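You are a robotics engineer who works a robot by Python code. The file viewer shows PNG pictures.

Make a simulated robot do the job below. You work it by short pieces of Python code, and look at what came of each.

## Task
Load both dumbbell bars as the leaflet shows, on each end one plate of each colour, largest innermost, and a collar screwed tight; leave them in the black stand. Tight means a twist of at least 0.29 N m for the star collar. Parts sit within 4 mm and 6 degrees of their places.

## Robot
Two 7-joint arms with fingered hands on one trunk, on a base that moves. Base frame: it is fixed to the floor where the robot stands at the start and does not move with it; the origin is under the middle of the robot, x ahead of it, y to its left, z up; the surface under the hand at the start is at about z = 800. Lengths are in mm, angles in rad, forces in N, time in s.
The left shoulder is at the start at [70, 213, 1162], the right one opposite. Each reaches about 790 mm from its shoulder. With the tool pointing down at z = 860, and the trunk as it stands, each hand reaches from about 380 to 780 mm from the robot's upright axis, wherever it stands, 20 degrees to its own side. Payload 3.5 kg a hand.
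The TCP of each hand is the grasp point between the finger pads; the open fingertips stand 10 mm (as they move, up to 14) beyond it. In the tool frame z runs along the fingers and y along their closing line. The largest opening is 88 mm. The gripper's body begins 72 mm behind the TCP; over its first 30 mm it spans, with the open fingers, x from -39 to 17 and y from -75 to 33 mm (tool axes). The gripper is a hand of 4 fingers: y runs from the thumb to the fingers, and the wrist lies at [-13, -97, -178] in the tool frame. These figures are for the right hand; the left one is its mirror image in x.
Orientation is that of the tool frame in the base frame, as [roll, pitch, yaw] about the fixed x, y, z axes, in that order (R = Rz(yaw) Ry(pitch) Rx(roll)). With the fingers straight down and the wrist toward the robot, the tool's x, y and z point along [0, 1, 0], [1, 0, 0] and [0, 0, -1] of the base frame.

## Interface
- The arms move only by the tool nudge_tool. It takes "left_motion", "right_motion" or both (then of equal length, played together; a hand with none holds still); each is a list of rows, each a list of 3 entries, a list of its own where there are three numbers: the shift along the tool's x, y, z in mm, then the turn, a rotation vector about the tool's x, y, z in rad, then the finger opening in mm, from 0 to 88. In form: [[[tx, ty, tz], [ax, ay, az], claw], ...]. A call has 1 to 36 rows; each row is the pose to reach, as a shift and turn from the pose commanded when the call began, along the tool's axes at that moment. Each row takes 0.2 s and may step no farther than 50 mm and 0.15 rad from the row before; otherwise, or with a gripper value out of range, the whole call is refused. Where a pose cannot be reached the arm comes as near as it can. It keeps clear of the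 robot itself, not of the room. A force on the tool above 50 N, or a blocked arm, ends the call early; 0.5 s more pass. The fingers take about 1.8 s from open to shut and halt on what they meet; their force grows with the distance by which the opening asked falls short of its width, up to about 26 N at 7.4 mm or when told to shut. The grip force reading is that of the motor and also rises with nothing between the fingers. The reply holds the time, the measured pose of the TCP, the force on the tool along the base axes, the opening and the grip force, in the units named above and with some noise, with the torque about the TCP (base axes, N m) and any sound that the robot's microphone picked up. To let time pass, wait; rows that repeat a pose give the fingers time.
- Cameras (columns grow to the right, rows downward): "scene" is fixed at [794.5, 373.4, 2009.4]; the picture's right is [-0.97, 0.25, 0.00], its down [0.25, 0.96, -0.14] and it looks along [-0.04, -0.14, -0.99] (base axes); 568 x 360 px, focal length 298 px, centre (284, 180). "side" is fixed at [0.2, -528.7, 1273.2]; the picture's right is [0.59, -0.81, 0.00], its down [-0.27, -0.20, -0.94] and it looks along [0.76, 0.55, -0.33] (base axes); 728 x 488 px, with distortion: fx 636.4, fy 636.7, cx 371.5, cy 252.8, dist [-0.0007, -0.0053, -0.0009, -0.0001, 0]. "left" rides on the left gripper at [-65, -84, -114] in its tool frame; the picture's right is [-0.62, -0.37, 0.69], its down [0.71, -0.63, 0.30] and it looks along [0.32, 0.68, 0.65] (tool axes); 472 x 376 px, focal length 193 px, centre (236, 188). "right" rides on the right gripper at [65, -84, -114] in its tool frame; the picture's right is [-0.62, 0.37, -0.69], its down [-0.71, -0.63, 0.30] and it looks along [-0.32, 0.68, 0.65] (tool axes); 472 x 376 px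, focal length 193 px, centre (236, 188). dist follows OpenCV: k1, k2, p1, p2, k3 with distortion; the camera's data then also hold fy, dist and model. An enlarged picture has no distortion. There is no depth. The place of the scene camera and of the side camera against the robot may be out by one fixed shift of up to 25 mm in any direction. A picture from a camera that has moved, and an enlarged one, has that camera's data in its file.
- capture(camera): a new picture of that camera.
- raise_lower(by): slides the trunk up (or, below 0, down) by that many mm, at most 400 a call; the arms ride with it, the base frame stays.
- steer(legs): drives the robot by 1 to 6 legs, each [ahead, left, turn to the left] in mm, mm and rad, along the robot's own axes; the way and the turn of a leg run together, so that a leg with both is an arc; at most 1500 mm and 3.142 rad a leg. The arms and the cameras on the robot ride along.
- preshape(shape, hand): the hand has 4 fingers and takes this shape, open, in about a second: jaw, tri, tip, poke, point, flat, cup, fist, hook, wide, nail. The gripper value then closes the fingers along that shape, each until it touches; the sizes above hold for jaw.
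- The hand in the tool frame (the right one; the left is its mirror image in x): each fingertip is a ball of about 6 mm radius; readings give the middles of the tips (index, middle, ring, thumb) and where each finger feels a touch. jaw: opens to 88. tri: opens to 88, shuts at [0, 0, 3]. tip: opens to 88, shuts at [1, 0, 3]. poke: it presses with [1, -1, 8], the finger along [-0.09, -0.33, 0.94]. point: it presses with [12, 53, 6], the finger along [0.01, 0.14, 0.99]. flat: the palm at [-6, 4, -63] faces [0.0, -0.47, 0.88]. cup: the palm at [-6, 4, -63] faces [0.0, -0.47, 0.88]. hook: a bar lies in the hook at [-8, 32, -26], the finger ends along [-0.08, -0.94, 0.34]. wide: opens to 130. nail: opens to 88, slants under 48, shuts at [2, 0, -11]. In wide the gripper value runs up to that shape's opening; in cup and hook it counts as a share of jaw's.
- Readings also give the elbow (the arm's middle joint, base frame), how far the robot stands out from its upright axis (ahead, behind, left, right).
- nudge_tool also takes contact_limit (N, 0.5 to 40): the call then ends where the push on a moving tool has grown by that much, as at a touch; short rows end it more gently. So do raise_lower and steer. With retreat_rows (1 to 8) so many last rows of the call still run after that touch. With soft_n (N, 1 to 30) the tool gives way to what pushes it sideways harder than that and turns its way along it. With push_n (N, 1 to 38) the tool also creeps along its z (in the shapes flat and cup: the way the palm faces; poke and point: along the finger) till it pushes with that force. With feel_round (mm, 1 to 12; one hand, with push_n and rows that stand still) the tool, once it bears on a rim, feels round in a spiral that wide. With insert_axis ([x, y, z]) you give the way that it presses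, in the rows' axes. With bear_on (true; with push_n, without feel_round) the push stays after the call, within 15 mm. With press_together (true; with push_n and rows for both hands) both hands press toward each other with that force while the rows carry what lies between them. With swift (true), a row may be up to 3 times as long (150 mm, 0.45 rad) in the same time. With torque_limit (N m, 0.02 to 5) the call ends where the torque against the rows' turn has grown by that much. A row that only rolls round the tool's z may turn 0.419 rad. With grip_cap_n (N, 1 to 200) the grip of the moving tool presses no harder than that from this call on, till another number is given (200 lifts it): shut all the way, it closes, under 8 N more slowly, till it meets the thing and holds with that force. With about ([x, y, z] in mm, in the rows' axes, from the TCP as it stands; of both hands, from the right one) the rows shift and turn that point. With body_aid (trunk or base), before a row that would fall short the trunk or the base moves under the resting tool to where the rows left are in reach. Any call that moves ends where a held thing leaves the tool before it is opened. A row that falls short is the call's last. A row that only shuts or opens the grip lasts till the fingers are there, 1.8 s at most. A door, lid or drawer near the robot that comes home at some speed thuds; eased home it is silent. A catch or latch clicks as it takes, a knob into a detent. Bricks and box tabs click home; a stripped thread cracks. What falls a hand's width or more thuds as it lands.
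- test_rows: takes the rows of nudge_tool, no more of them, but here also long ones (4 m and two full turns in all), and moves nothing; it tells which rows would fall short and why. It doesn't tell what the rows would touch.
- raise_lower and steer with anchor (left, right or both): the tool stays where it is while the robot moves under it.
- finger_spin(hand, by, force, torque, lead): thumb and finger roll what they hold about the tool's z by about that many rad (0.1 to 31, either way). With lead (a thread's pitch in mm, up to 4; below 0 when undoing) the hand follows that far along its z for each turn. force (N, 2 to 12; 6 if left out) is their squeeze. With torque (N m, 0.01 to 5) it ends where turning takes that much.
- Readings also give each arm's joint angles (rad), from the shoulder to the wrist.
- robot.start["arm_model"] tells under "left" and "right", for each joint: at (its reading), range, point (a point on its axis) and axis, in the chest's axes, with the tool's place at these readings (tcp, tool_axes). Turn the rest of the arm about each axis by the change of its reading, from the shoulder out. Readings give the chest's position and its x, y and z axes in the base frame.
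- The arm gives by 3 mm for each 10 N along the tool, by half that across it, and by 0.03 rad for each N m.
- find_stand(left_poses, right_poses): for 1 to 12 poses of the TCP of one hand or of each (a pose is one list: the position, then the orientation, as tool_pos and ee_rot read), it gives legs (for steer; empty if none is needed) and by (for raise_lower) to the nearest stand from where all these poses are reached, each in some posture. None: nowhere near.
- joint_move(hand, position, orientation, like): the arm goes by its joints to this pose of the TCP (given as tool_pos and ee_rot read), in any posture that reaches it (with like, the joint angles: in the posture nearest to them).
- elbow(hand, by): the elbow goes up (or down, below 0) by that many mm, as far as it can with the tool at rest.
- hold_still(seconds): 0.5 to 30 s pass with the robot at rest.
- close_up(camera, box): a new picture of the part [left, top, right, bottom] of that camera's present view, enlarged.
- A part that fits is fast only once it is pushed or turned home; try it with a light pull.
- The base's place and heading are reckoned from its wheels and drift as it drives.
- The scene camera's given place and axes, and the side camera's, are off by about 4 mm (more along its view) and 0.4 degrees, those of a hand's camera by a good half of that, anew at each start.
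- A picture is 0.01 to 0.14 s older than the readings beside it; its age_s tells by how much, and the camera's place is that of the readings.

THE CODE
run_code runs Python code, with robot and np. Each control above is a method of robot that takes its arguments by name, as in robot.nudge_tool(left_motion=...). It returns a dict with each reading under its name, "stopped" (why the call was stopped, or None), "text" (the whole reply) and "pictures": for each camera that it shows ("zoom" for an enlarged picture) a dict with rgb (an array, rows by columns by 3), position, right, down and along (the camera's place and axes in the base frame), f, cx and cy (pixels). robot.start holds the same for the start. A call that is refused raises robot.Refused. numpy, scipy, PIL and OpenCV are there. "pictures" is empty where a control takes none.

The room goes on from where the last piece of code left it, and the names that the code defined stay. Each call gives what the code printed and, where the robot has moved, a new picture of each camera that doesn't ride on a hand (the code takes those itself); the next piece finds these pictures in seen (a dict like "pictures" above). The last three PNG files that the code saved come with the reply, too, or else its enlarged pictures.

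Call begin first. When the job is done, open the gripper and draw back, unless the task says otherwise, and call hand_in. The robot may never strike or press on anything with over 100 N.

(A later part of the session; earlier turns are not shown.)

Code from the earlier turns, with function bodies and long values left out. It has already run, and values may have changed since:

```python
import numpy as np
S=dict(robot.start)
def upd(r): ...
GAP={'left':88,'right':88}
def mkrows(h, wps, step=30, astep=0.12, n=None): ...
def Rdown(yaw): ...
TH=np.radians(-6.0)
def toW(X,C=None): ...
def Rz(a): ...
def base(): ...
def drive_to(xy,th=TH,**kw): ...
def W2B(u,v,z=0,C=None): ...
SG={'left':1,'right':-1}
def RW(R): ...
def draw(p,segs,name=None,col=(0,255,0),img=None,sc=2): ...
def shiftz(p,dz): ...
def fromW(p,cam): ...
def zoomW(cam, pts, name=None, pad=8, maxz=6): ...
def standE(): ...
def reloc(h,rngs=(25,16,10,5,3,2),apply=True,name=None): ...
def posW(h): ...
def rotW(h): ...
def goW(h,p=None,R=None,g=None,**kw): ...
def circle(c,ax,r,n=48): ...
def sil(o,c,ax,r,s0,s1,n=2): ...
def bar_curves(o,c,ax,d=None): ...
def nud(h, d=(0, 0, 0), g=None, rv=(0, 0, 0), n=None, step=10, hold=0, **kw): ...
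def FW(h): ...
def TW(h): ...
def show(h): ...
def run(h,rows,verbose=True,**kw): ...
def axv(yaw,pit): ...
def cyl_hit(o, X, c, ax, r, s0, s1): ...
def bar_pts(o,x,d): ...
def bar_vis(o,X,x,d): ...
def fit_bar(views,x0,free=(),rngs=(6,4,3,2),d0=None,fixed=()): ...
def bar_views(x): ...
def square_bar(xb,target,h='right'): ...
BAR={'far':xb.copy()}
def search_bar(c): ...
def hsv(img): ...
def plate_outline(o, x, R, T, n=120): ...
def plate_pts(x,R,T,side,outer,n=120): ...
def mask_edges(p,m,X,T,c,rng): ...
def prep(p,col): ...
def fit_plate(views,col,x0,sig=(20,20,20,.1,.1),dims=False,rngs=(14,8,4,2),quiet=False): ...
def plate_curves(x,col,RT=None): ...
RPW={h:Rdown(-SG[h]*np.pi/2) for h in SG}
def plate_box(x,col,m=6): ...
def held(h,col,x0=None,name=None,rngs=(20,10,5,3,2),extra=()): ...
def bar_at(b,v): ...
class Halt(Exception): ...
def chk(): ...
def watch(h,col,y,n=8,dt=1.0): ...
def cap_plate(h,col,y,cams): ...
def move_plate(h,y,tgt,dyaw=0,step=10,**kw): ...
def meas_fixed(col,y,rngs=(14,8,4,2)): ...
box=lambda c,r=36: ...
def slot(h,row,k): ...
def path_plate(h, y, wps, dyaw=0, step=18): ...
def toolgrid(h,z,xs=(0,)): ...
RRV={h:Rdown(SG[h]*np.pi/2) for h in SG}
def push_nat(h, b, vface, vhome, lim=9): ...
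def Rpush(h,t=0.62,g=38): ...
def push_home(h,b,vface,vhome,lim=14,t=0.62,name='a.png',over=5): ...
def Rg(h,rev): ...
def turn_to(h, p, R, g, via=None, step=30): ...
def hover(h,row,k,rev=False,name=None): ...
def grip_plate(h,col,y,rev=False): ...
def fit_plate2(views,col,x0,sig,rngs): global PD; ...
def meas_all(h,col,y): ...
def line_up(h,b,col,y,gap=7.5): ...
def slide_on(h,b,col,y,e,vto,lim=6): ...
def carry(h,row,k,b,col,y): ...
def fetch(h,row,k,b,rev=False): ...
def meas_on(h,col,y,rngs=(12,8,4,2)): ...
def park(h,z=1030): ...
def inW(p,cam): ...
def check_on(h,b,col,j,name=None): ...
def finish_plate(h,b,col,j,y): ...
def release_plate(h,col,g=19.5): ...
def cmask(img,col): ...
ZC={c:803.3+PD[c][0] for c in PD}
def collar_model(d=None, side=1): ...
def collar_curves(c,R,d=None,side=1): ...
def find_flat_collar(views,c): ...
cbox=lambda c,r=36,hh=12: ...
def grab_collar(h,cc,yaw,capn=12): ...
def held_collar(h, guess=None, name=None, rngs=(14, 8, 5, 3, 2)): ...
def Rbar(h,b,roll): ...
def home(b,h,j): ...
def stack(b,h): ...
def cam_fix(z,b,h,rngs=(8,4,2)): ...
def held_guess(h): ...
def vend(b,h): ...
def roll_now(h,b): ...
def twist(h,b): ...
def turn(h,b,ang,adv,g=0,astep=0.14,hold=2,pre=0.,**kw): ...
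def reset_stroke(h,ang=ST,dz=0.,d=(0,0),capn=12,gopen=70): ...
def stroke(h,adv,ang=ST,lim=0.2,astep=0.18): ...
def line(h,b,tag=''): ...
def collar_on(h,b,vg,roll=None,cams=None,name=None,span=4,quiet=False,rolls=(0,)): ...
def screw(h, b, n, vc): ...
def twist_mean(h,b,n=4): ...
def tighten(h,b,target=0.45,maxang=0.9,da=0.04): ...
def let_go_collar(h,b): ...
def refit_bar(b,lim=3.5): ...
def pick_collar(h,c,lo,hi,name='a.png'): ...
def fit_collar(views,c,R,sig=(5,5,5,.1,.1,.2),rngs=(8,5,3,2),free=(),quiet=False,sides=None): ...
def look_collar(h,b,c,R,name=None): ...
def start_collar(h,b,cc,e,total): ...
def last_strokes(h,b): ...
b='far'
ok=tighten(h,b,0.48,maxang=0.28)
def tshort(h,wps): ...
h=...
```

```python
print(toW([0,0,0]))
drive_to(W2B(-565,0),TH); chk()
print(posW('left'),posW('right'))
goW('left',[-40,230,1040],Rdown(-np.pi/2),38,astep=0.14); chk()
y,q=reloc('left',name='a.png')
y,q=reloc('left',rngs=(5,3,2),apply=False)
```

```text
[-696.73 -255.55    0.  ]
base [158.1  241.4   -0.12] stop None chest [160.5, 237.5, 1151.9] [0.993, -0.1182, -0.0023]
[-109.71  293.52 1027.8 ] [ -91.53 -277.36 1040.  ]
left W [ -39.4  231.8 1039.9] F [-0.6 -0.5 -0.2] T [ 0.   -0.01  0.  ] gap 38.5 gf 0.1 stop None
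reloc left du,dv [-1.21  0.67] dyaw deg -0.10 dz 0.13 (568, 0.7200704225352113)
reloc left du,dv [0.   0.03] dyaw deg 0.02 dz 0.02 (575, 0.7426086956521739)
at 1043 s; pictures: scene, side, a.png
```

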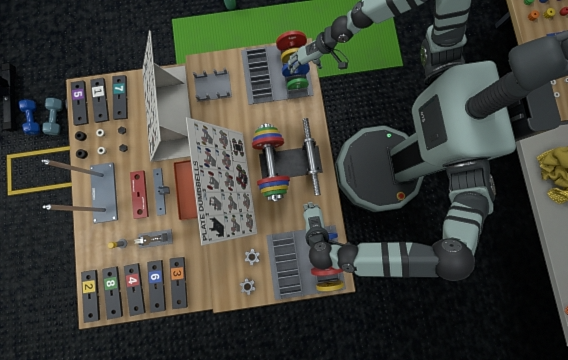

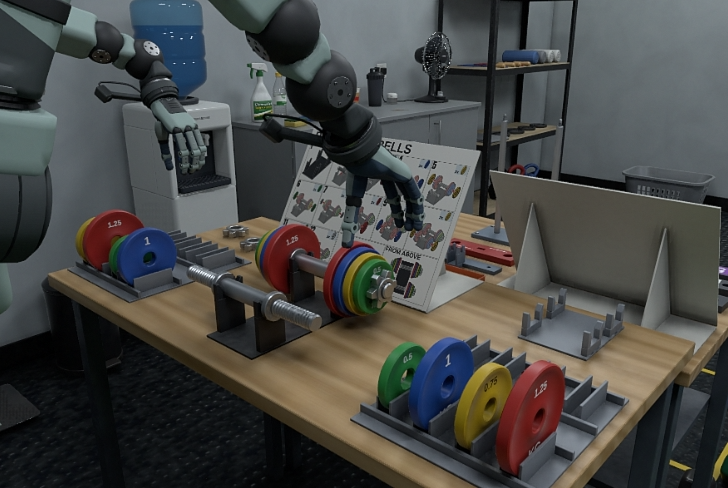

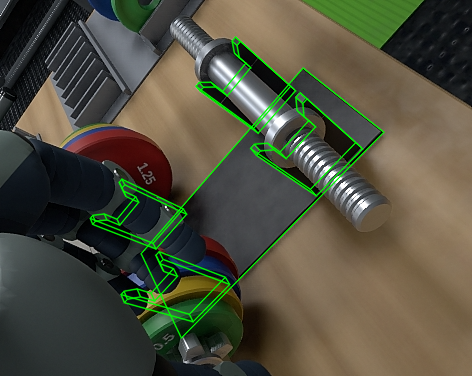

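```python
PARKU=-100
def park(h,z=1030):
    if posW(h)[2]<965: nud(h,[0,0,975-posW(h)[2]],step=25); chk()
    turn_to(h,[PARKU,SG[h]*300,z],RRV[h],38)
park('left')
def tshort(h,wps):
    r=robot.test_rows(**{h+'_motion':mkrows(h,[(W2B(*p),RW(R),g) for p,R,g in wps],200,0.6)}); print(h,r['text'].split('\n')[0][:500])
for h in('right','left'):
    s=SG[h]; kr=3 if h=='right' else 2
    Rp,mid=Rpush(h)
    v=s*(308+59.3*kr)
    tshort(h,[([-78,s*350,1030],Rdown(0),38),([-78,v,975],RPW[h],38),([-78,v,900],RPW[h],38),([-78,v,1030],RPW[h],38),([-80,s*235,1030],RPW[h],38),([-80,s*185,910],RPW[h],38),([-80,s*75,910],RPW[h],38),([-80,s*75,990],RPW[h],38),([-80,s*120,980],Rp,38),([-80,s*120,880],Rp,38),([-80,s*90,880],Rp,38)])
    tshort(h,[([-72,s*308,975],RRV[h],38),([-72,s*308,880],RRV[h],38),([-72,s*486,880],RRV[h],38),([-80,s*235,1000],RRV[h],38),([-80,s*185,905],RRV[h],38),([-80,s*110,905],RRV[h],38),([-80,s*110,990],RRV[h],38),([-80,s*140,980],Rp,38),([-80,s*140,880],Rp,38),([-80,s*100,880],Rp,38)])
```

```text
left W [ -69.3  265.3 1039.9] F [-0.7  0.3 -0.3] T [ 0.02  0.   -0.07] gap 38.5 gf 0.1 stop None
left W [ -98.2  298.8 1029. ] F [ 0.3 -0.7 -0.1] T [-0.02 -0.02 -0.02] gap 38.5 gf 0.0 stop None
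right every row is in reach
right every row is in reach
left left hand would fall short: row 9, 10, 11, 12, 13, 14, 15, 16, 17 (row 9: joint 5, 7 at its end (1 is at the shoulder); short by 152.0 mm and 0.0 rad; another posture of the arm reaches the last pose; with body_aid the robot looks for a place from which the rows are in reach)
left every row is in reach
at 1052 s; pictures: scene, side
```

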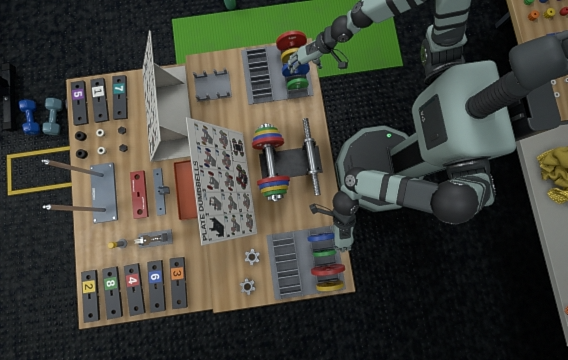

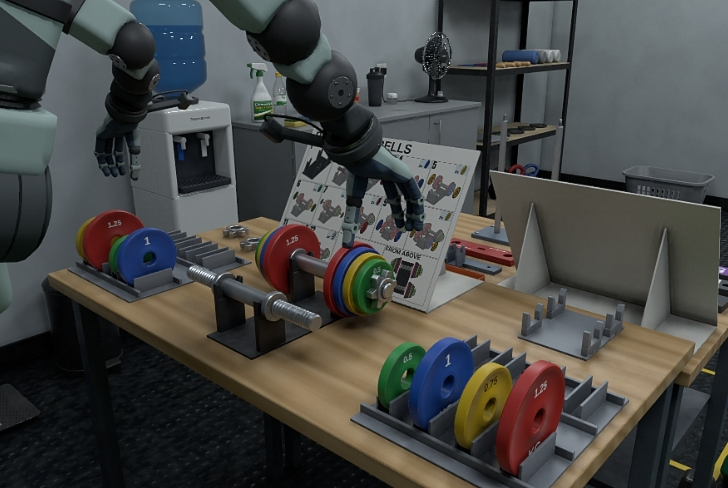

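```python
h='right'; b='near'; s=SG[h]
col,y=hover(h,'near',3,False,name='a.png'); print(col,y)
grip_plate(h,col,y,False)
nud(h,[0,0,12],step=4,hold=2); chk(); y[2]=ZC[col]+10
y,vs=held(h,col,y,name='b.png'); print('  in hand',y[:3]-posW(h),S[h+'_mean force'])
```

```text
right W [ -78.3 -485.7  973.5] F [ 0.5 -0.  -0.7] T [-0.04 -0.01  0.  ] gap 38.2 gf 0.0 stop None
red c [ -75.   -490.89  867.48] yaw,pit [-0.15  0.05]  n [80] in 0.86 sd [0.07 0.07 0.23] [0.05 0.07]
red [ -75.   -490.89  867.48   -0.      0.  ]
right W [ -79.1 -489.9  953. ] F [ 0.2 -0.4  0.7] T [ 0.   -0.02  0.01] gap 33.3 gf 0.0 stop None
right W [ -75.2 -490.4  900.5] F [ 1.1  0.  -0.3] T [ 0.02 -0.01 -0.02] gap 33.4 gf 0.0 stop None
right W [ -75.5 -489.1  901.8] F [-0.4 -2.4  0.2] T [-0.03  0.02  0.09] gap 9.3 gf 19.9 stop None
  tips [[2.8, 9.9, 3.4], [-9.8, 10.5, 2.7], [-23.1, 9.6, 0.2], [0.5, -13.7, 1.8]]
right W [ -76.9 -489.8  912.4] F [ -0.5  -0.9 -12.6] T [0.02 0.05 0.05] gap 8.1 gf 19.8 stop None
red c [ -75.7  -490.97  878.81] yaw,pit [-1.93 -0.56]  n [84] in 0.92 sd [0.05 0.07 0.14] [0.06 0.08]
  in hand [  1.22  -1.16 -33.59] [-0.09, 0.01, -12.19]
at 1066 s; pictures: scene, side, a.png, b.png
```

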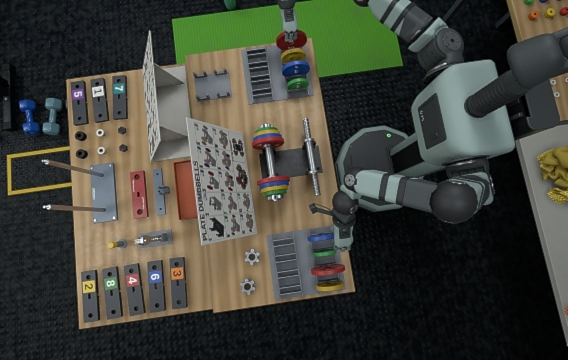

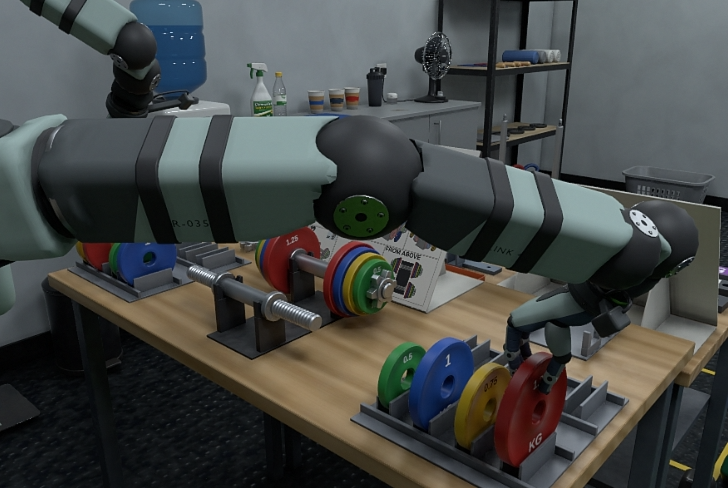

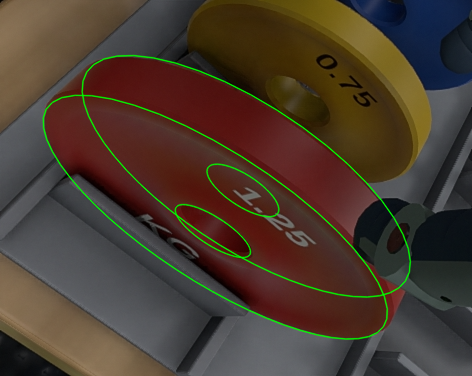

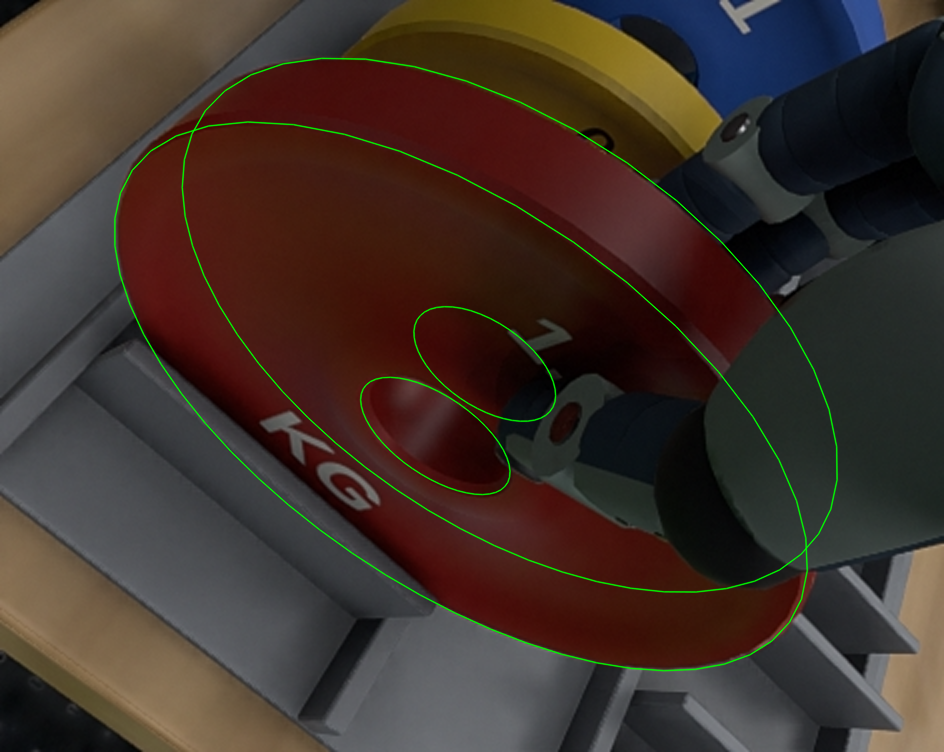

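```python
def tfine(h,wps):
    r=robot.test_rows(**{h+'_motion':mkrows(h,[(W2B(*p),RW(R),g) for p,R,g in wps],40,0.14)}); t=r['text'].split('\n')[0]; print(h,t[:500]); return 'every row' in t
R=rotW(h)
if tfine(h,[([-77,-490,1033],R,0),([-80,-235,1033],R,0),([-80,-185,912],R,0),([-80,-75,910],R,0)]):
    y,vs=carry(h,'near',3,b,col,y)
    y,e,vs=line_up(h,b,col,y)
    draw(vs[1],plate_curves(y,col),'a.png',sc=1); draw(vs[0],plate_curves(y,col),'b.png',sc=1)
```

```text
right every row is in reach
right W [ -80.4 -185.   910.7] F [ -0.6  -0.6 -12.8] T [0.01 0.02 0.  ] gap 8.3 gf 19.7 stop None
red c [ -77.94 -186.19  876.32] yaw,pit [-0.77 -0.37]  n [107] in 0.95 sd [0.06 0.08 0.14] [0.06 0.06]
red c [ -77.21 -183.92  875.88] yaw,pit [-0.89 -0.69] RT [63.34 15.87] n [100, 107] in 0.91
  in hand [  3.19   1.09 -34.82]
right W [ -82.6 -168.8  911.4] F [  0.3   0.7 -12.5] T [0.02 0.03 0.03] gap 7.3 gf 19.4 stop None
red c [ -80.09 -169.64  876.16] yaw,pit [-1.16  0.6 ]  n [107] in 0.99 sd [0.05 0.07 0.11] [0.06 0.05]
red c [ -79.42 -167.91  875.5 ] yaw,pit [-1.33  0.13] RT [63.37 15.87] n [92, 106] in 0.97
  err [0.24 0.   0.48]
at 1074 s; pictures: scene, side, a.png, b.png
```

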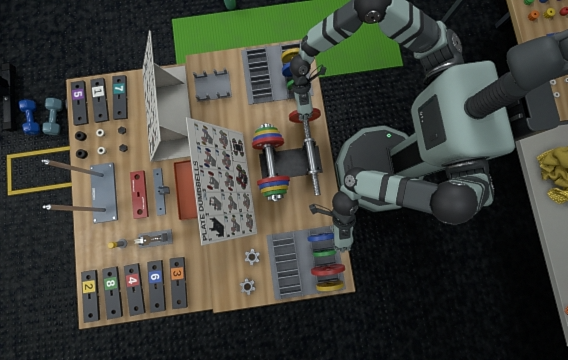

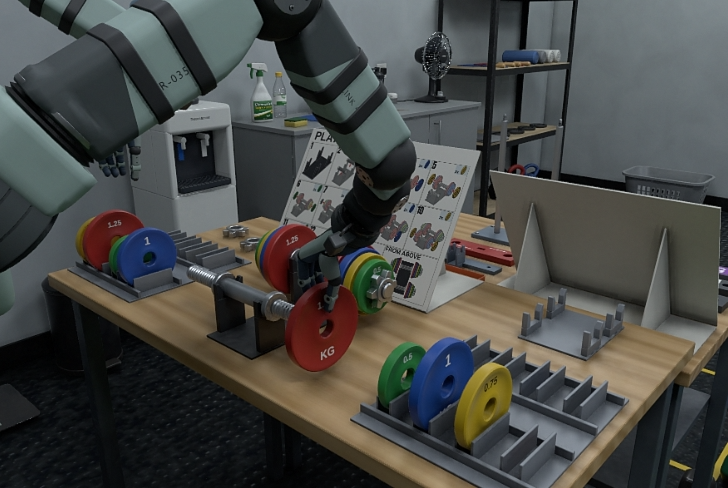

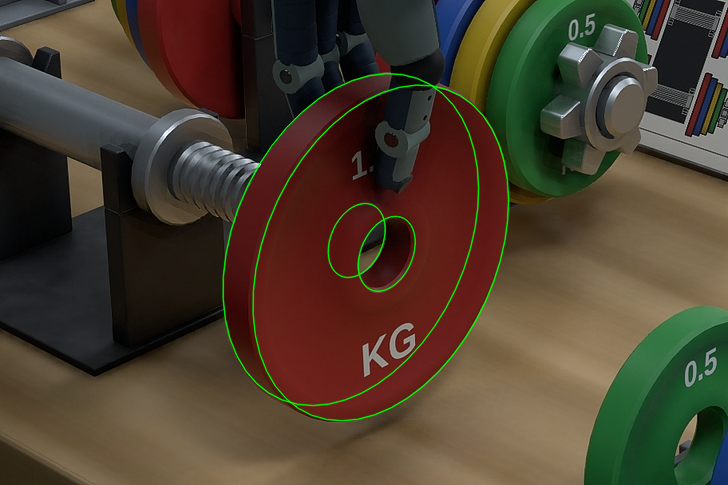

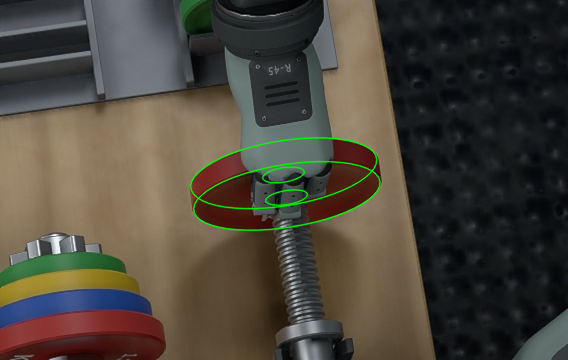

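```python
flange=home(b,h,0); print(flange)
y,vs=slide_on(h,b,col,y,e,flange+s*(7.9+3)); print(y,S['stopped'])
draw(vs[1],plate_curves(y,col),'a.png',sc=1); draw(vs[0],plate_curves(y,col),'b.png',sc=1)
```

```text
-68.55219739233824
right W [-81.7 -79.3 913.2] F [ -0.4  -0.1 -12.5] T [-0.    0.01 -0.01] gap 7.8 gf 19.9 stop None
red c [-79.97 -81.07 877.04] yaw,pit [-4.5   0.58]  n [93] in 1.00 sd [0.05 0.06 0.11] [0.06 0.06]
red c [-79.42 -79.   875.95] yaw,pit [-4.63 -0.  ] RT [63.4  15.88] n [82, 105] in 0.91
[-79.42 -79.   875.95  -0.08  -0.  ] None
at 1078 s; pictures: scene, side, a.png, b.png
```

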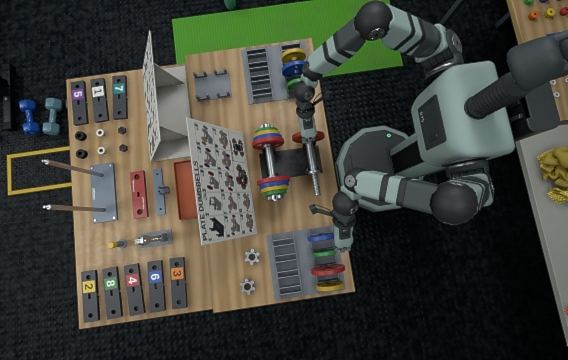

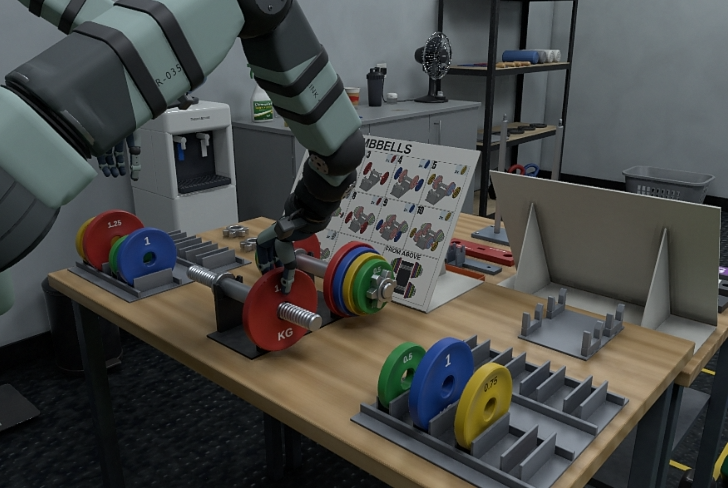

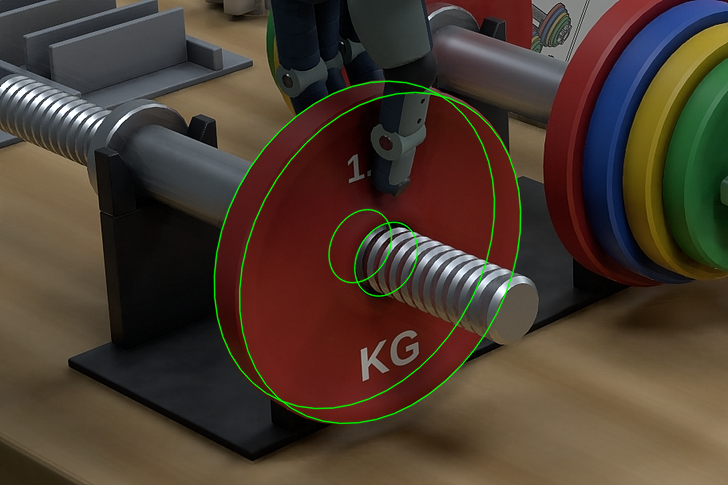

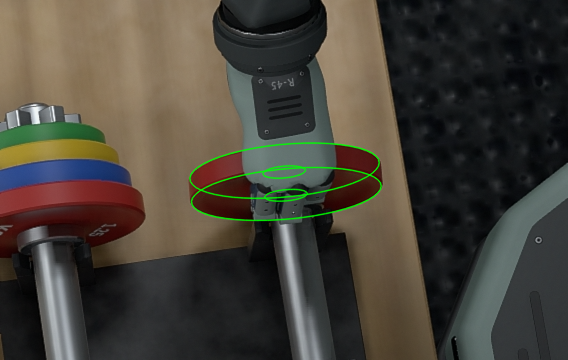

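```python
y=move_plate(h,y,y[:3],dyaw=0.055); chk()
y,vs=meas_all(h,col,y)
nud(h,[0,-s*4.5,0],step=1.5,contact_limit=3)
nud(h,[0,0,-3.5],n=2,hold=2); print(S[h+'_mean force'])
y,vs=meas_all(h,col,y)
```

```text
right W [-80.3 -79.8 913. ] F [ -0.6  -0.7 -12.5] T [ 0.03  0.   -0.03] gap 7.8 gf 20.2 stop None
red c [-79.68 -80.91 877.51] yaw,pit [-1.81  0.51]  n [95] in 0.99 sd [0.05 0.06 0.1 ] [0.06 0.06]
red c [-79.05 -78.98 876.11] yaw,pit [-2.    0.06] RT [63.4  15.88] n [85, 104] in 0.88
  | ["stopped in row 3 (right hand): the force on the tool changed by as much as was asked; the commanded pose now lies on the row's line, as far along as the tool got"]
right W [-81.6 -77.2 912.5] F [ -0.1  -1.2 -11.4] T [0.02 0.01 0.03] gap 7.8 gf 19.9 stop stopped in row 3 (right hand): the force on the tool changed by as much as was asked; the commanded pose now lies on the row's line, as far along as the tool got
right W [-81.3 -76.8 912.2] F [-1.6 -0.9 -4.7] T [-0.01 -0.    0.01] gap 7.9 gf 20.2 stop None
[-0.26, -1.23, -6.21]
red c [-79.7  -77.76 876.55] yaw,pit [0.09 0.21]  n [96] in 0.99 sd [0.05 0.06 0.1 ] [0.06 0.06]
red c [-79.64 -76.49 875.23] yaw,pit [-0.03 -0.24] RT [63.4  15.88] n [85, 106] in 0.90
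at 1081 s; pictures: scene, side, 1326_zoom.png, 1328_zoom.png, 1330_zoom.png
```

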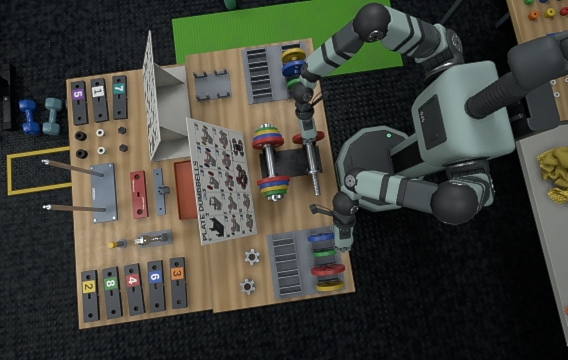

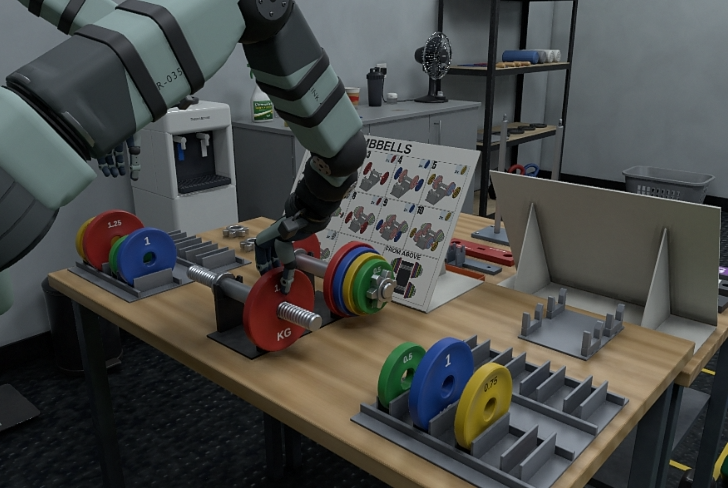

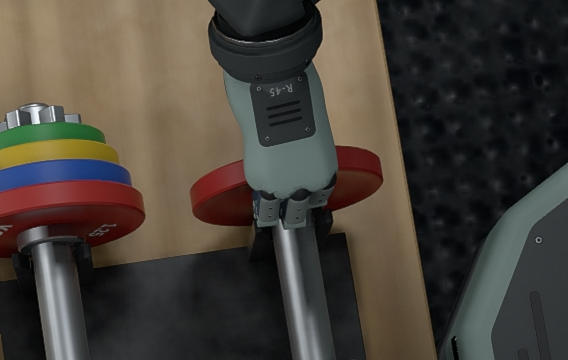

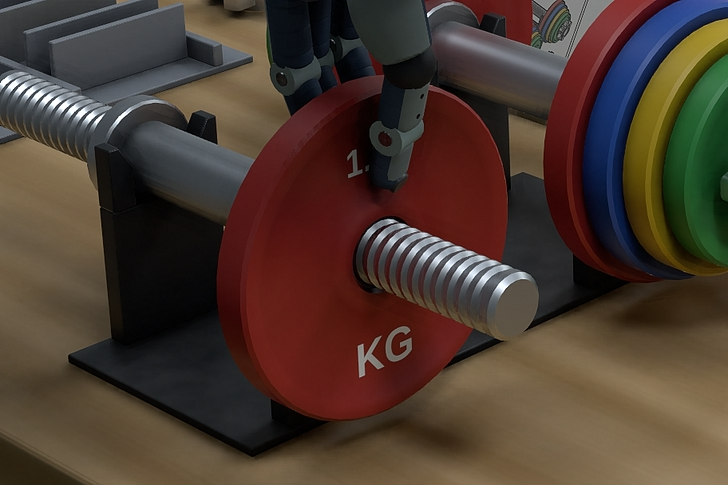

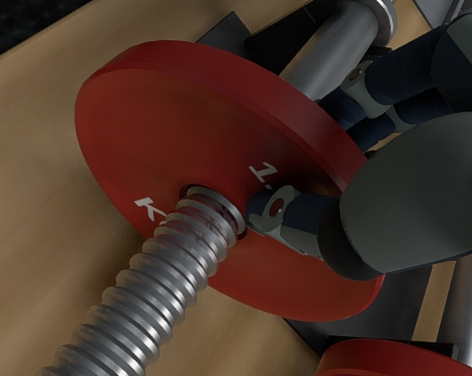

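```python
nud(h,[0,0,-1.5],n=1,hold=1)
nud(h,g=30,hold=2); nud(h,[0,0,36],step=5,contact_limit=6); chk(); nud(h,[0,0,45],step=15)
check_on(h,b,col,1); park(h); refit_bar(b)
h='left'; s=SG[h]
col,y=hover(h,'near',2,False,name='a.png'); print(col,y)
print(S[h+'_joint angles'])
R=RPW[h]
tfine(h,[([-77,y[1],900],R,32),([-77,y[1],1033],R,0),([-80,235,1033],R,0),([-80,185,912],R,0),([-80,75,910],R,0)])
```

```text
right W [-81.5 -76.8 912.1] F [ 0.  -1.2 -3.7] T [ 0.   -0.03  0.06] gap 8.0 gf 19.7 stop None
right W [-82.9 -77.6 912.2] F [ 0.6  1.1 -0.6] T [-0.    0.01 -0.01] gap 30.7 gf 0.1 stop None
right W [-81.5 -75.8 943.6] F [-0.1 -0.3  0.5] T [ 0.02 -0.01 -0.01] gap 30.7 gf 0.1 stop None
right W [-82.  -75.9 988.9] F [0.4 0.6 0.5] T [ 0.01 -0.02 -0.02] gap 30.7 gf 0.0 stop None
red c [-79.75 -77.43 876.53] yaw,pit [0.3  0.17]  n [101] in 1.00 sd [0.06 0.07 0.18] [0.05 0.05]
  off home by 0.9
right W [ -89.6 -187.3 1029.2] F [-0.3  0.1 -0.1] T [0.03 0.02 0.02] gap 37.4 gf 0.2 stop None
right W [-100.7 -301.3 1030.1] F [ 0.1 -0.1  0.8] T [-0.    0.01 -0.01] gap 37.4 gf 0.0 stop None
bar c [-79.7   -0.72 875.95] yaw,pitch deg [ 0.19 -0.01] n 662 in 0.83 {}
left W [ -88.   365.5 1028.4] F [-0.2 -0.2 -0.6] T [-0.01 -0.    0.01] gap 38.5 gf 0.0 stop None
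left W [-76.8 424.8 976.7] F [ 0.4  0.2 -0.4] T [0.01 0.   0.02] gap 38.5 gf 0.0 stop None
red c [-75.19 427.98 867.48] yaw,pit [0.08 0.03]  n [79] in 0.87 sd [0.07 0.07 0.22] [0.05 0.07]
red [-75.19 427.98 867.48   0.     0.  ]
[2.309, 0.805, 0.101, 1.136, 0.18, -1.365, -2.229]
left every row is in reach
at 1100 s; pictures: scene, side, a.png
```

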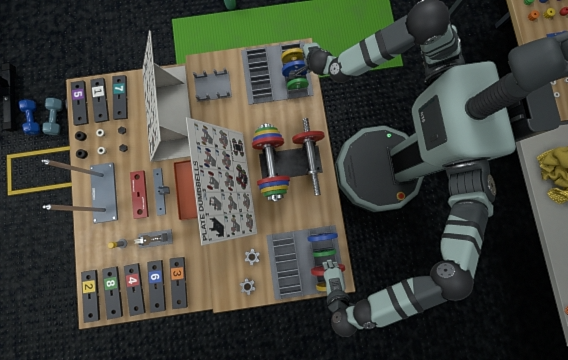

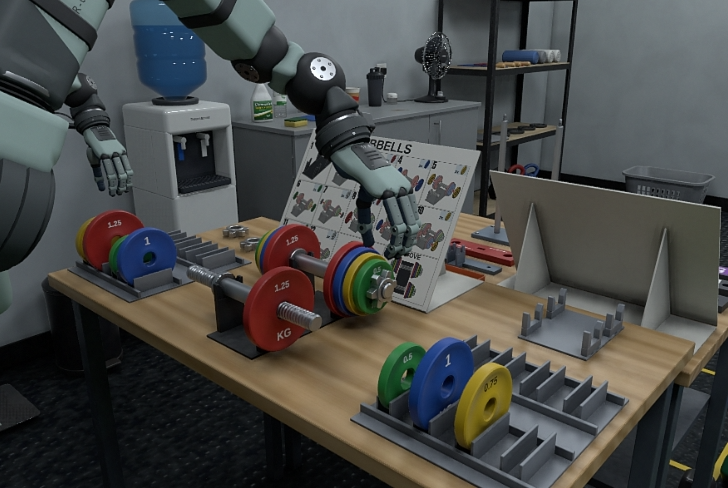

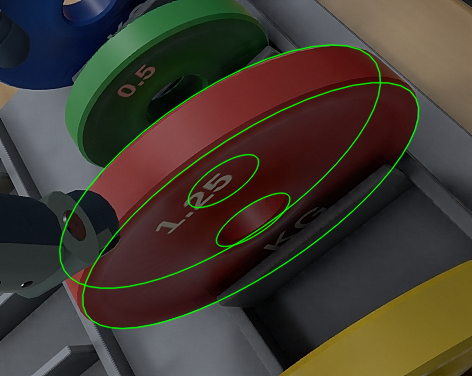

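```python
grip_plate(h,col,y,False)
nud(h,[0,0,12],step=4,hold=2); chk(); y[2]=ZC[col]+10
y,vs=held(h,col,y); print('  in hand',y[:3]-posW(h),S[h+'_mean force'])
if S[h+'_mean force'][2]>-9 or abs(y[2]-posW(h)[2]+34)>4: raise Halt('check')
y,vs=carry(h,'near',2,b,col,y)
y,e,vs=line_up(h,b,col,y)
draw(vs[1],plate_curves(y,col),'a.png',sc=1); draw(vs[0],plate_curves(y,col),'b.png',sc=1)
```

```text
left W [-77.7 427.5 951.2] F [ 0.2 -0.8  0.6] T [-0.03 -0.    0.  ] gap 29.8 gf 0.0 stop None
left W [-77.5 426.9 900.1] F [-0.1  0.5  0.5] T [ 0.01 -0.01  0.01] gap 30.6 gf 0.2 stop None
left W [-77.5 426.6 900.6] F [ 0.1 -1.3  0.6] T [-0.04  0.02 -0.07] gap 7.9 gf 20.2 stop None
  tips [[-3.2, 10.0, 3.4], [10.2, 10.2, 3.7], [24.8, 9.0, 1.6], [0.2, -13.4, 2.3]]
left W [-77.9 426.2 912.8] F [ -0.7   0.  -12.7] T [-0.02  0.07 -0.08] gap 6.6 gf 20.3 stop None
red c [-74.42 428.82 878.92] yaw,pit [ 2.16 -0.21]  n [75] in 0.97 sd [0.06 0.06 0.11] [0.06 0.09]
  in hand [  3.48   2.63 -33.88] [-0.16, -0.42, -12.56]
left W [-84.1 181.5 911.2] F [ -0.3   0.6 -12.4] T [0.01 0.01 0.  ] gap 6.6 gf 19.8 stop None
red c [-82.55 185.07 874.21] yaw,pit [1.62 1.5 ]  n [103] in 0.96 sd [0.06 0.09 0.17] [0.07 0.07]
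red c [-81.96 186.26 874.61] yaw,pit [1.66 1.27] RT [63.35 15.88] n [70, 90] in 0.89
  in hand [  2.19   4.79 -36.59]
left W [-82.8 163.1 914.7] F [ -0.1  -0.3 -12. ] T [-0.05  0.06 -0.02] gap 6.1 gf 20.0 stop None
red c [-81.44 166.11 877.11] yaw,pit [1.08 1.36]  n [103] in 0.98 sd [0.06 0.07 0.12] [0.06 0.06]
red c [-81.32 166.99 877.07] yaw,pit [1.03 1.12] RT [63.34 15.88] n [70, 92] in 0.86
  err [ 1.06  0.   -1.15]
at 1114 s; pictures: scene, side, a.png, b.png
```

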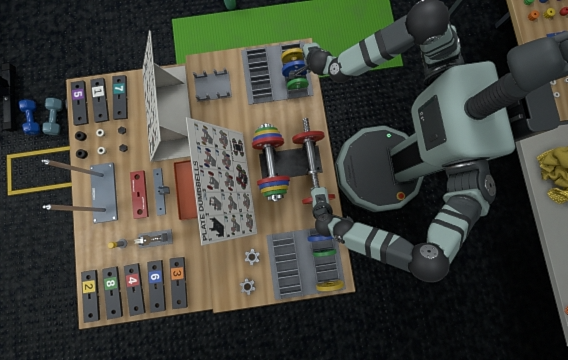

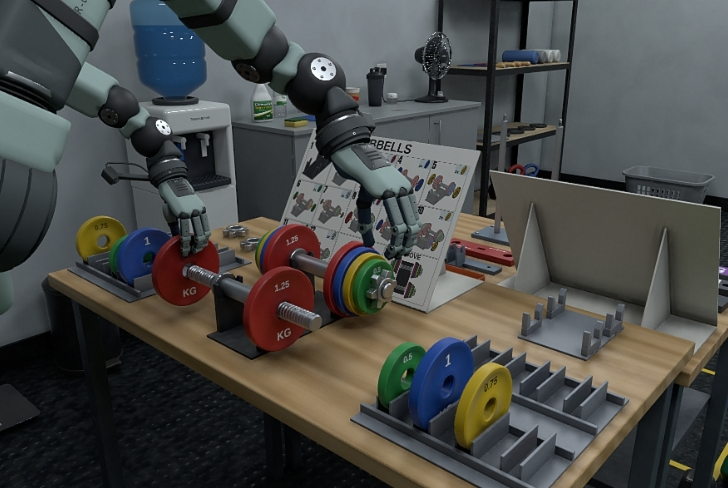

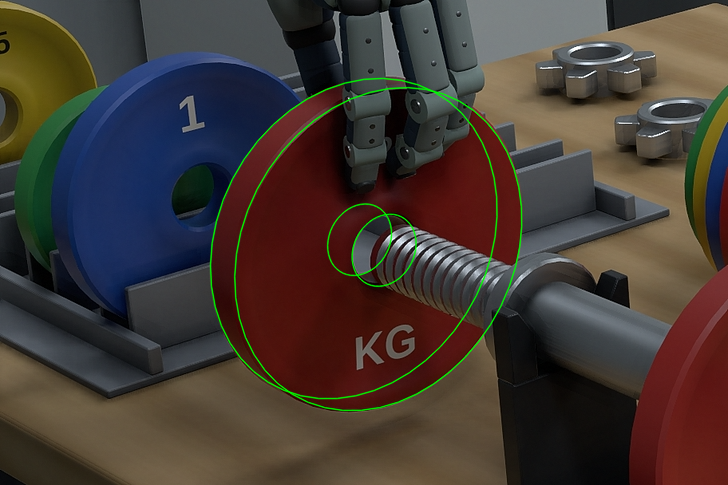

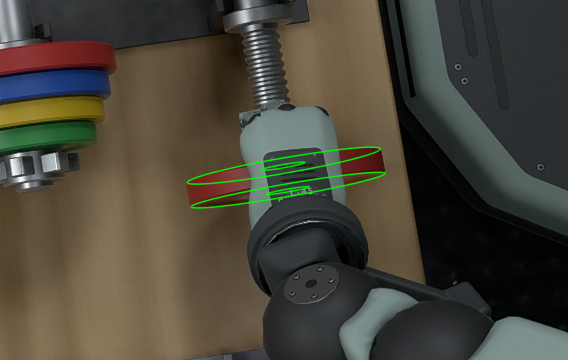

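```python
flange=home(b,h,0); print(flange)
y,vs=slide_on(h,b,col,y,e,flange+s*(7.9+3)); print(y,S['stopped'])
draw(vs[1],plate_curves(y,col),'a.png',sc=1); draw(vs[0],plate_curves(y,col),'b.png',sc=1)
```

```text
67.07702710761366
left W [-83.3 105.2 916.3] F [  0.3   0.1 -10. ] T [-0.08 -0.03 -0.03] gap 5.3 gf 19.6 stop stopped in row 15 (left hand): the force on the tool changed by as much as was asked; the commanded pose now lies on the row's line, as far along as the tool got
  | ["stopped in row 15 (left hand): the force on the tool changed by as much as was asked; the commanded pose now lies on the row's line, as far along as the tool got"]
red c [-82.28 108.94 876.35] yaw,pit [3.73 1.65]  n [91] in 0.97 sd [0.05 0.08 0.16] [0.07 0.07]
red c [-81.79 110.5  875.77] yaw,pit [3.68 1.5 ] RT [63.3  15.88] n [68, 77] in 0.94
[-81.79 110.5  875.77   0.06   0.03] stopped in row 15 (left hand): the force on the tool changed by as much as was asked; the commanded pose now lies on the row's line, as far along as the tool got
at 1117 s; pictures: scene, side, a.png, b.png
```

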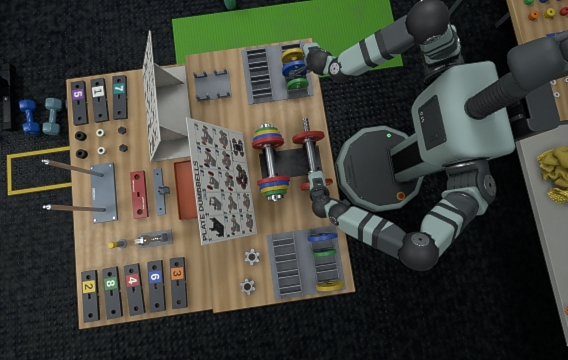

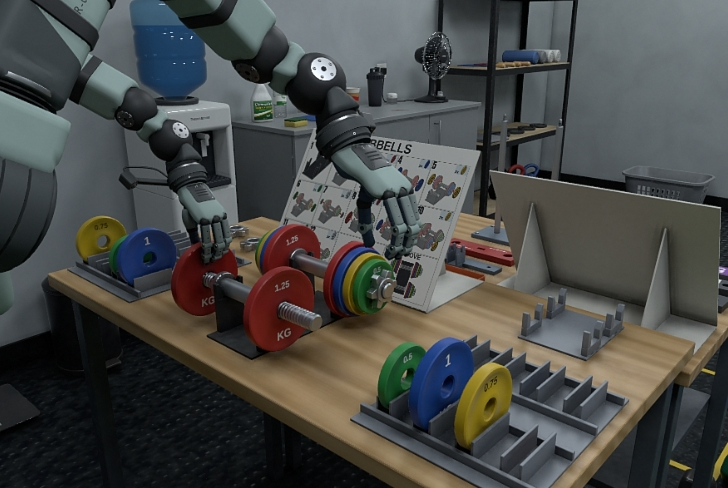

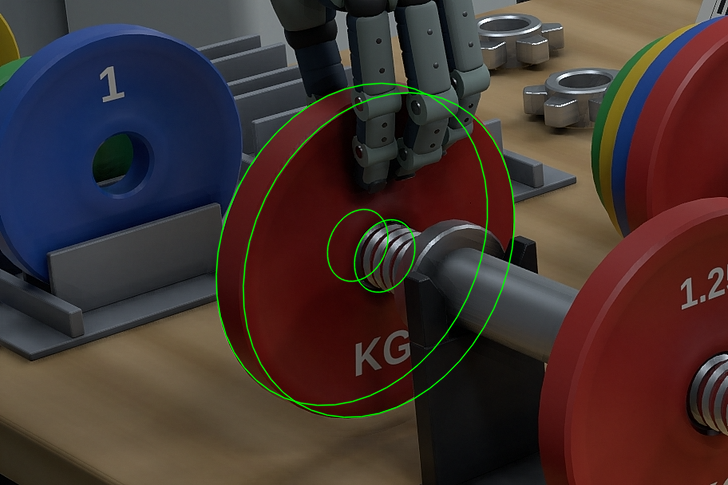

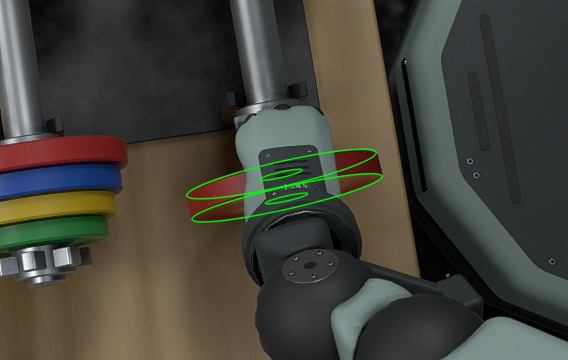

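```python
t=bar_at(b,y[1]+0.5)+[0,0,0.4]
y=move_plate(h,y,t,dyaw=-0.05); chk()
y,vs=meas_all(h,col,y); e=bar_at(b,y[1])-y[:3]; print(e,S[h+'_fingertips'])
y,vs=slide_on(h,b,col,y,e,flange+s*(7.9+3)); print(y,S['stopped'])
draw(vs[1],plate_curves(y,col),'a.png',sc=1); draw(vs[0],plate_curves(y,col),'b.png',sc=1)
```

```text
left W [-81.4 106.8 915.7] F [-1.9 -1.3 -9.8] T [-0.04  0.03 -0.02] gap 5.3 gf 19.6 stop None
red c [-81.79 110.31 875.97] yaw,pit [0.98 1.82]  n [87] in 0.98 sd [0.06 0.12 0.24] [0.09 0.08]
red c [-81.57 111.25 875.74] yaw,pit [0.83 1.55] RT [63.31 15.89] n [75, 76] in 0.94
[1.5  0.   0.19] [[-4.6, 10.2, 4.0], [9.1, 8.3, 3.0], [22.6, 6.9, 0.3], [-1.2, -13.0, 2.5]]
left W [-79.8  73.4 915.3] F [-1.8  1.3 -4.6] T [-0.07  0.03  0.  ] gap 5.4 gf 20.3 stop stopped in row 9 (left hand): the force on the tool changed by as much as was asked; the commanded pose now lies on the row's line, as far along as the tool got
  | ["stopped in row 9 (left hand): the force on the tool changed by as much as was asked; the commanded pose now lies on the row's line, as far along as the tool got"]
red c [-82.    76.99 875.92] yaw,pit [-1.62  1.53]  n [98] in 0.96 sd [0.05 0.07 0.13] [0.07 0.07]
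red c [-80.52  78.25 875.65] yaw,pit [-1.72  1.33] RT [63.38 15.91] n [74, 70] in 0.96
[-80.52  78.25 875.65  -0.03   0.02] stopped in row 9 (left hand): the force on the tool changed by as much as was asked; the commanded pose now lies on the row's line, as far along as the tool got
at 1121 s; pictures: scene, side, a.png, b.png
```

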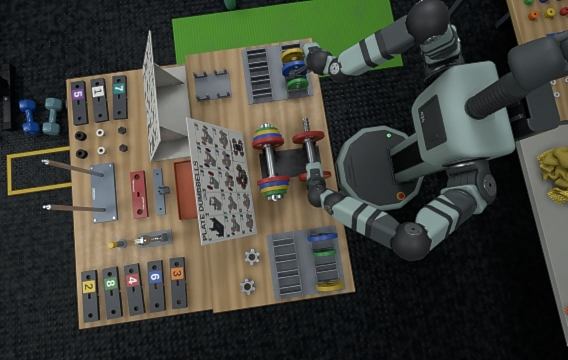

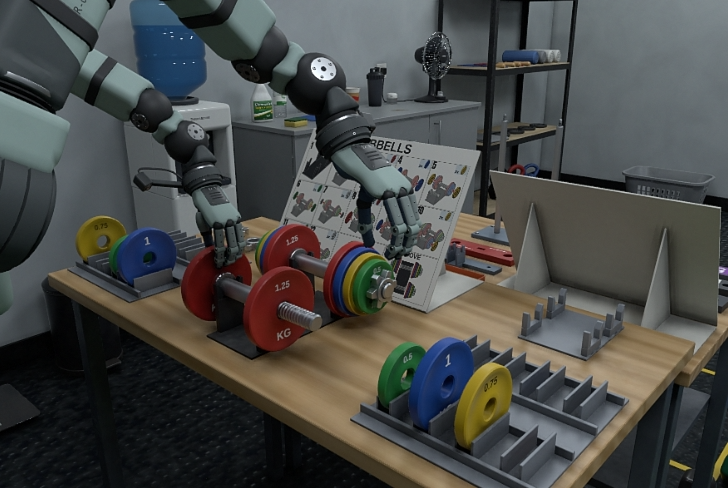

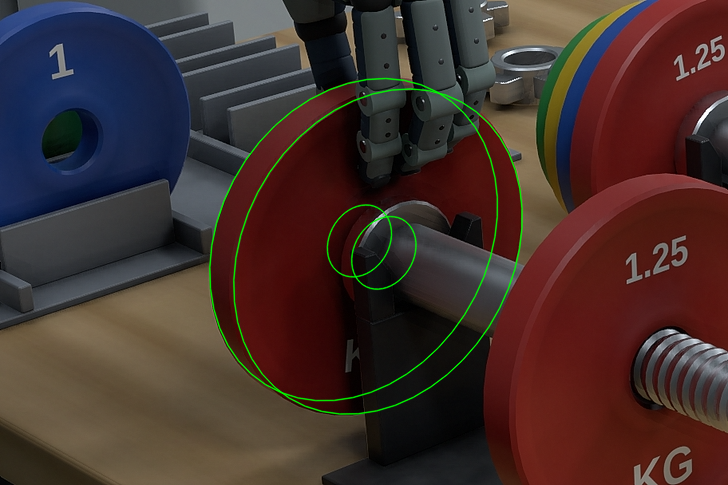

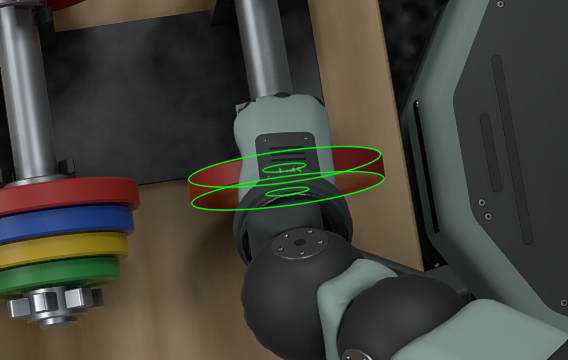

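```python
nud(h,[-0.5,0,1.5],n=1,hold=2)
nud(h,[0,-s*5,0],step=1.25,contact_limit=4)
y,vs=meas_all(h,col,y); print(y[1]-flange-7.95)
```

```text
left W [-80.3  73.8 915.5] F [ 0.  -0.4 -6.9] T [-0.07 -0.01  0.01] gap 5.4 gf 19.5 stop None
left W [-80.3  70.9 915.1] F [-1.1  2.5 -6.4] T [0.   0.07 0.  ] gap 5.1 gf 20.1 stop None
red c [-81.14  75.02 875.68] yaw,pit [-1.6   2.77]  n [96] in 0.97 sd [0.05 0.07 0.12] [0.07 0.07]
red c [-80.44  75.93 875.8 ] yaw,pit [-1.85  2.5 ] RT [63.38 15.91] n [78, 70] in 0.95
0.8983102715197075
at 1123 s; pictures: scene, side, 1397_zoom.png, 1399_zoom.png, 1401_zoom.png
```

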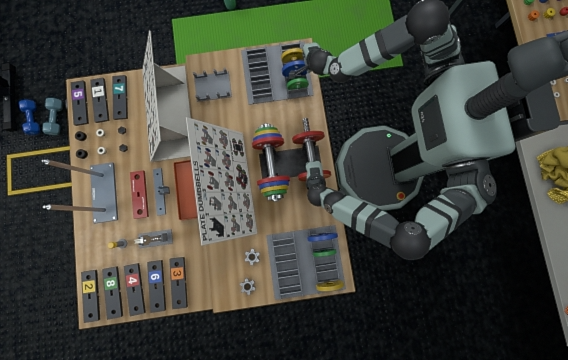

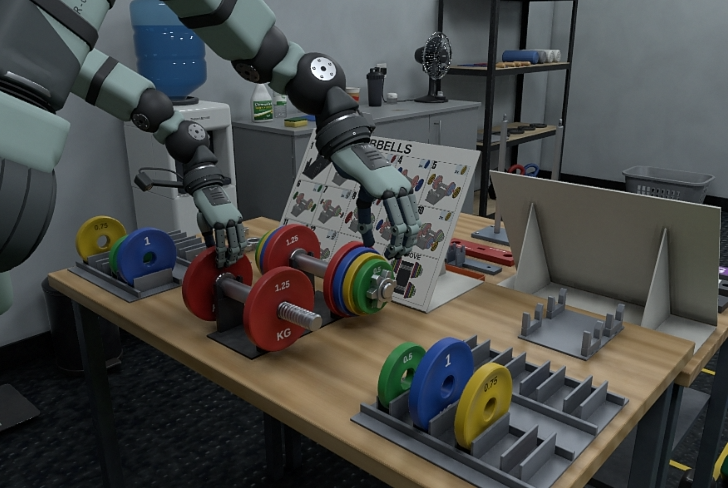

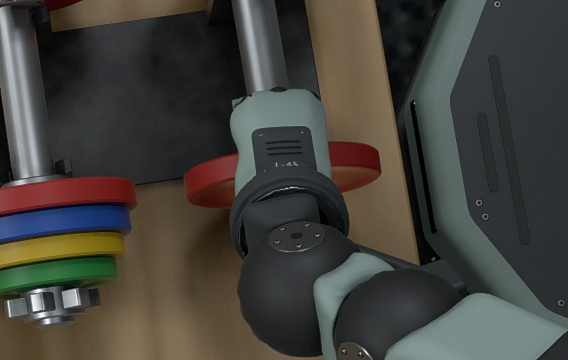

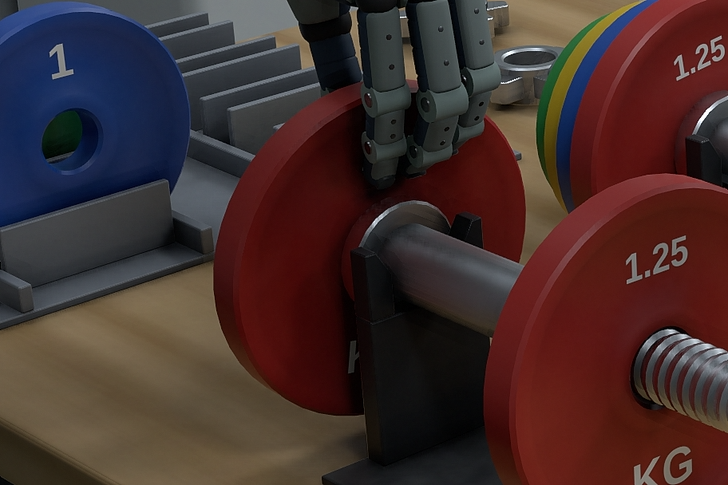

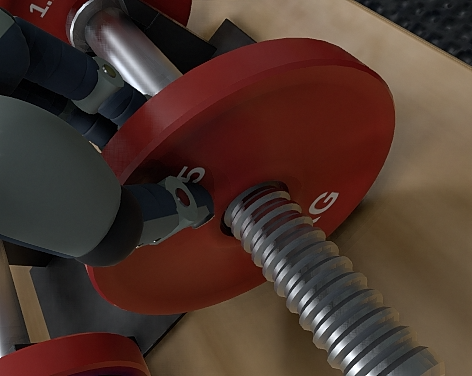

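```python
nud(h,[0,0,-2.5],n=1,hold=1)
nud(h,[0,1.5,0],g=30,hold=2); nud(h,[0,0,36],step=5,contact_limit=6); chk(); nud(h,[0,0,45],step=15)
y=check_on(h,b,col,1)
push_home(h,b,y[1]+s*9,home(b,h,1),name=None,lim=10)
check_on(h,b,col,1,'a.png'); park(h); refit_bar(b)
```

```text
left W [-80.   70.7 914.7] F [-1.1  3.4 -2.4] T [0.01 0.01 0.01] gap 5.1 gf 19.9 stop None
left W [-79.9  70.5 913.3] F [ 0.9 -0.4 -0.5] T [-0.02  0.01  0.01] gap 22.7 gf 0.0 stop None
left W [-80.6  70.7 949.2] F [-0.4  0.8  0.2] T [0.01 0.   0.03] gap 29.2 gf 0.1 stop None
left W [-79.9  69.3 994.7] F [0.5 0.6 0.2] T [ 0.01 -0.01 -0.03] gap 29.2 gf 0.0 stop None
red c [-80.7   72.76 876.46] yaw,pit [-1.13 -0.18]  n [106] in 0.97 sd [0.08 0.07 0.18] [0.05 0.05]
  off home by -2.3
left W [-79.6 105.5 972.1] F [-0.7  0.4 -0.4] T [ 0.02 -0.02 -0.02] gap 36.0 gf 0.0 stop None
left W [-80.7 103.9 882.3] F [ 0.5  0.9 -0.2] T [-0.    0.01  0.03] gap 36.0 gf 0.0 stop None
left W [-81.6  91.1 884.3] F [-0.4  3.9  0.3] T [ 0.02 -0.02  0.  ] gap 37.1 gf 0.1 stop None
  tip face v [np.float64(80.27841216736381), np.float64(81.17582821878813)] home 83.07702710761366 [[-8.5, 26.2, 9.8], None, None, [-2.1, -29.6, 10.4]]
left W [-80.4  97.6 883.9] F [ 0.6 -0.5  0.8] T [-0.03  0.03  0.  ] gap 37.6 gf 0.1 stop None
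left W [-84.1  96.7 975.5] F [-0.2 -0.2  0.6] T [-0.02 -0.02 -0.02] gap 36.8 gf 0.0 stop None
red c [-81.7   71.62 874.27] yaw,pit [0.47 0.06]  n [90] in 0.93 sd [0.22 0.07 0.31] [0.08 0.06]
  off home by -3.5
left W [ -97.9  300.  1029. ] F [ 0.1  0.8 -0.6] T [ 0.01 -0.01 -0.01] gap 36.8 gf 0.1 stop None
bar c [-79.7   -0.78 875.95] yaw,pitch deg [ 0.36 -0.01] n 513 in 0.80 {}
at 1142 s; pictures: scene, side, a.png
```

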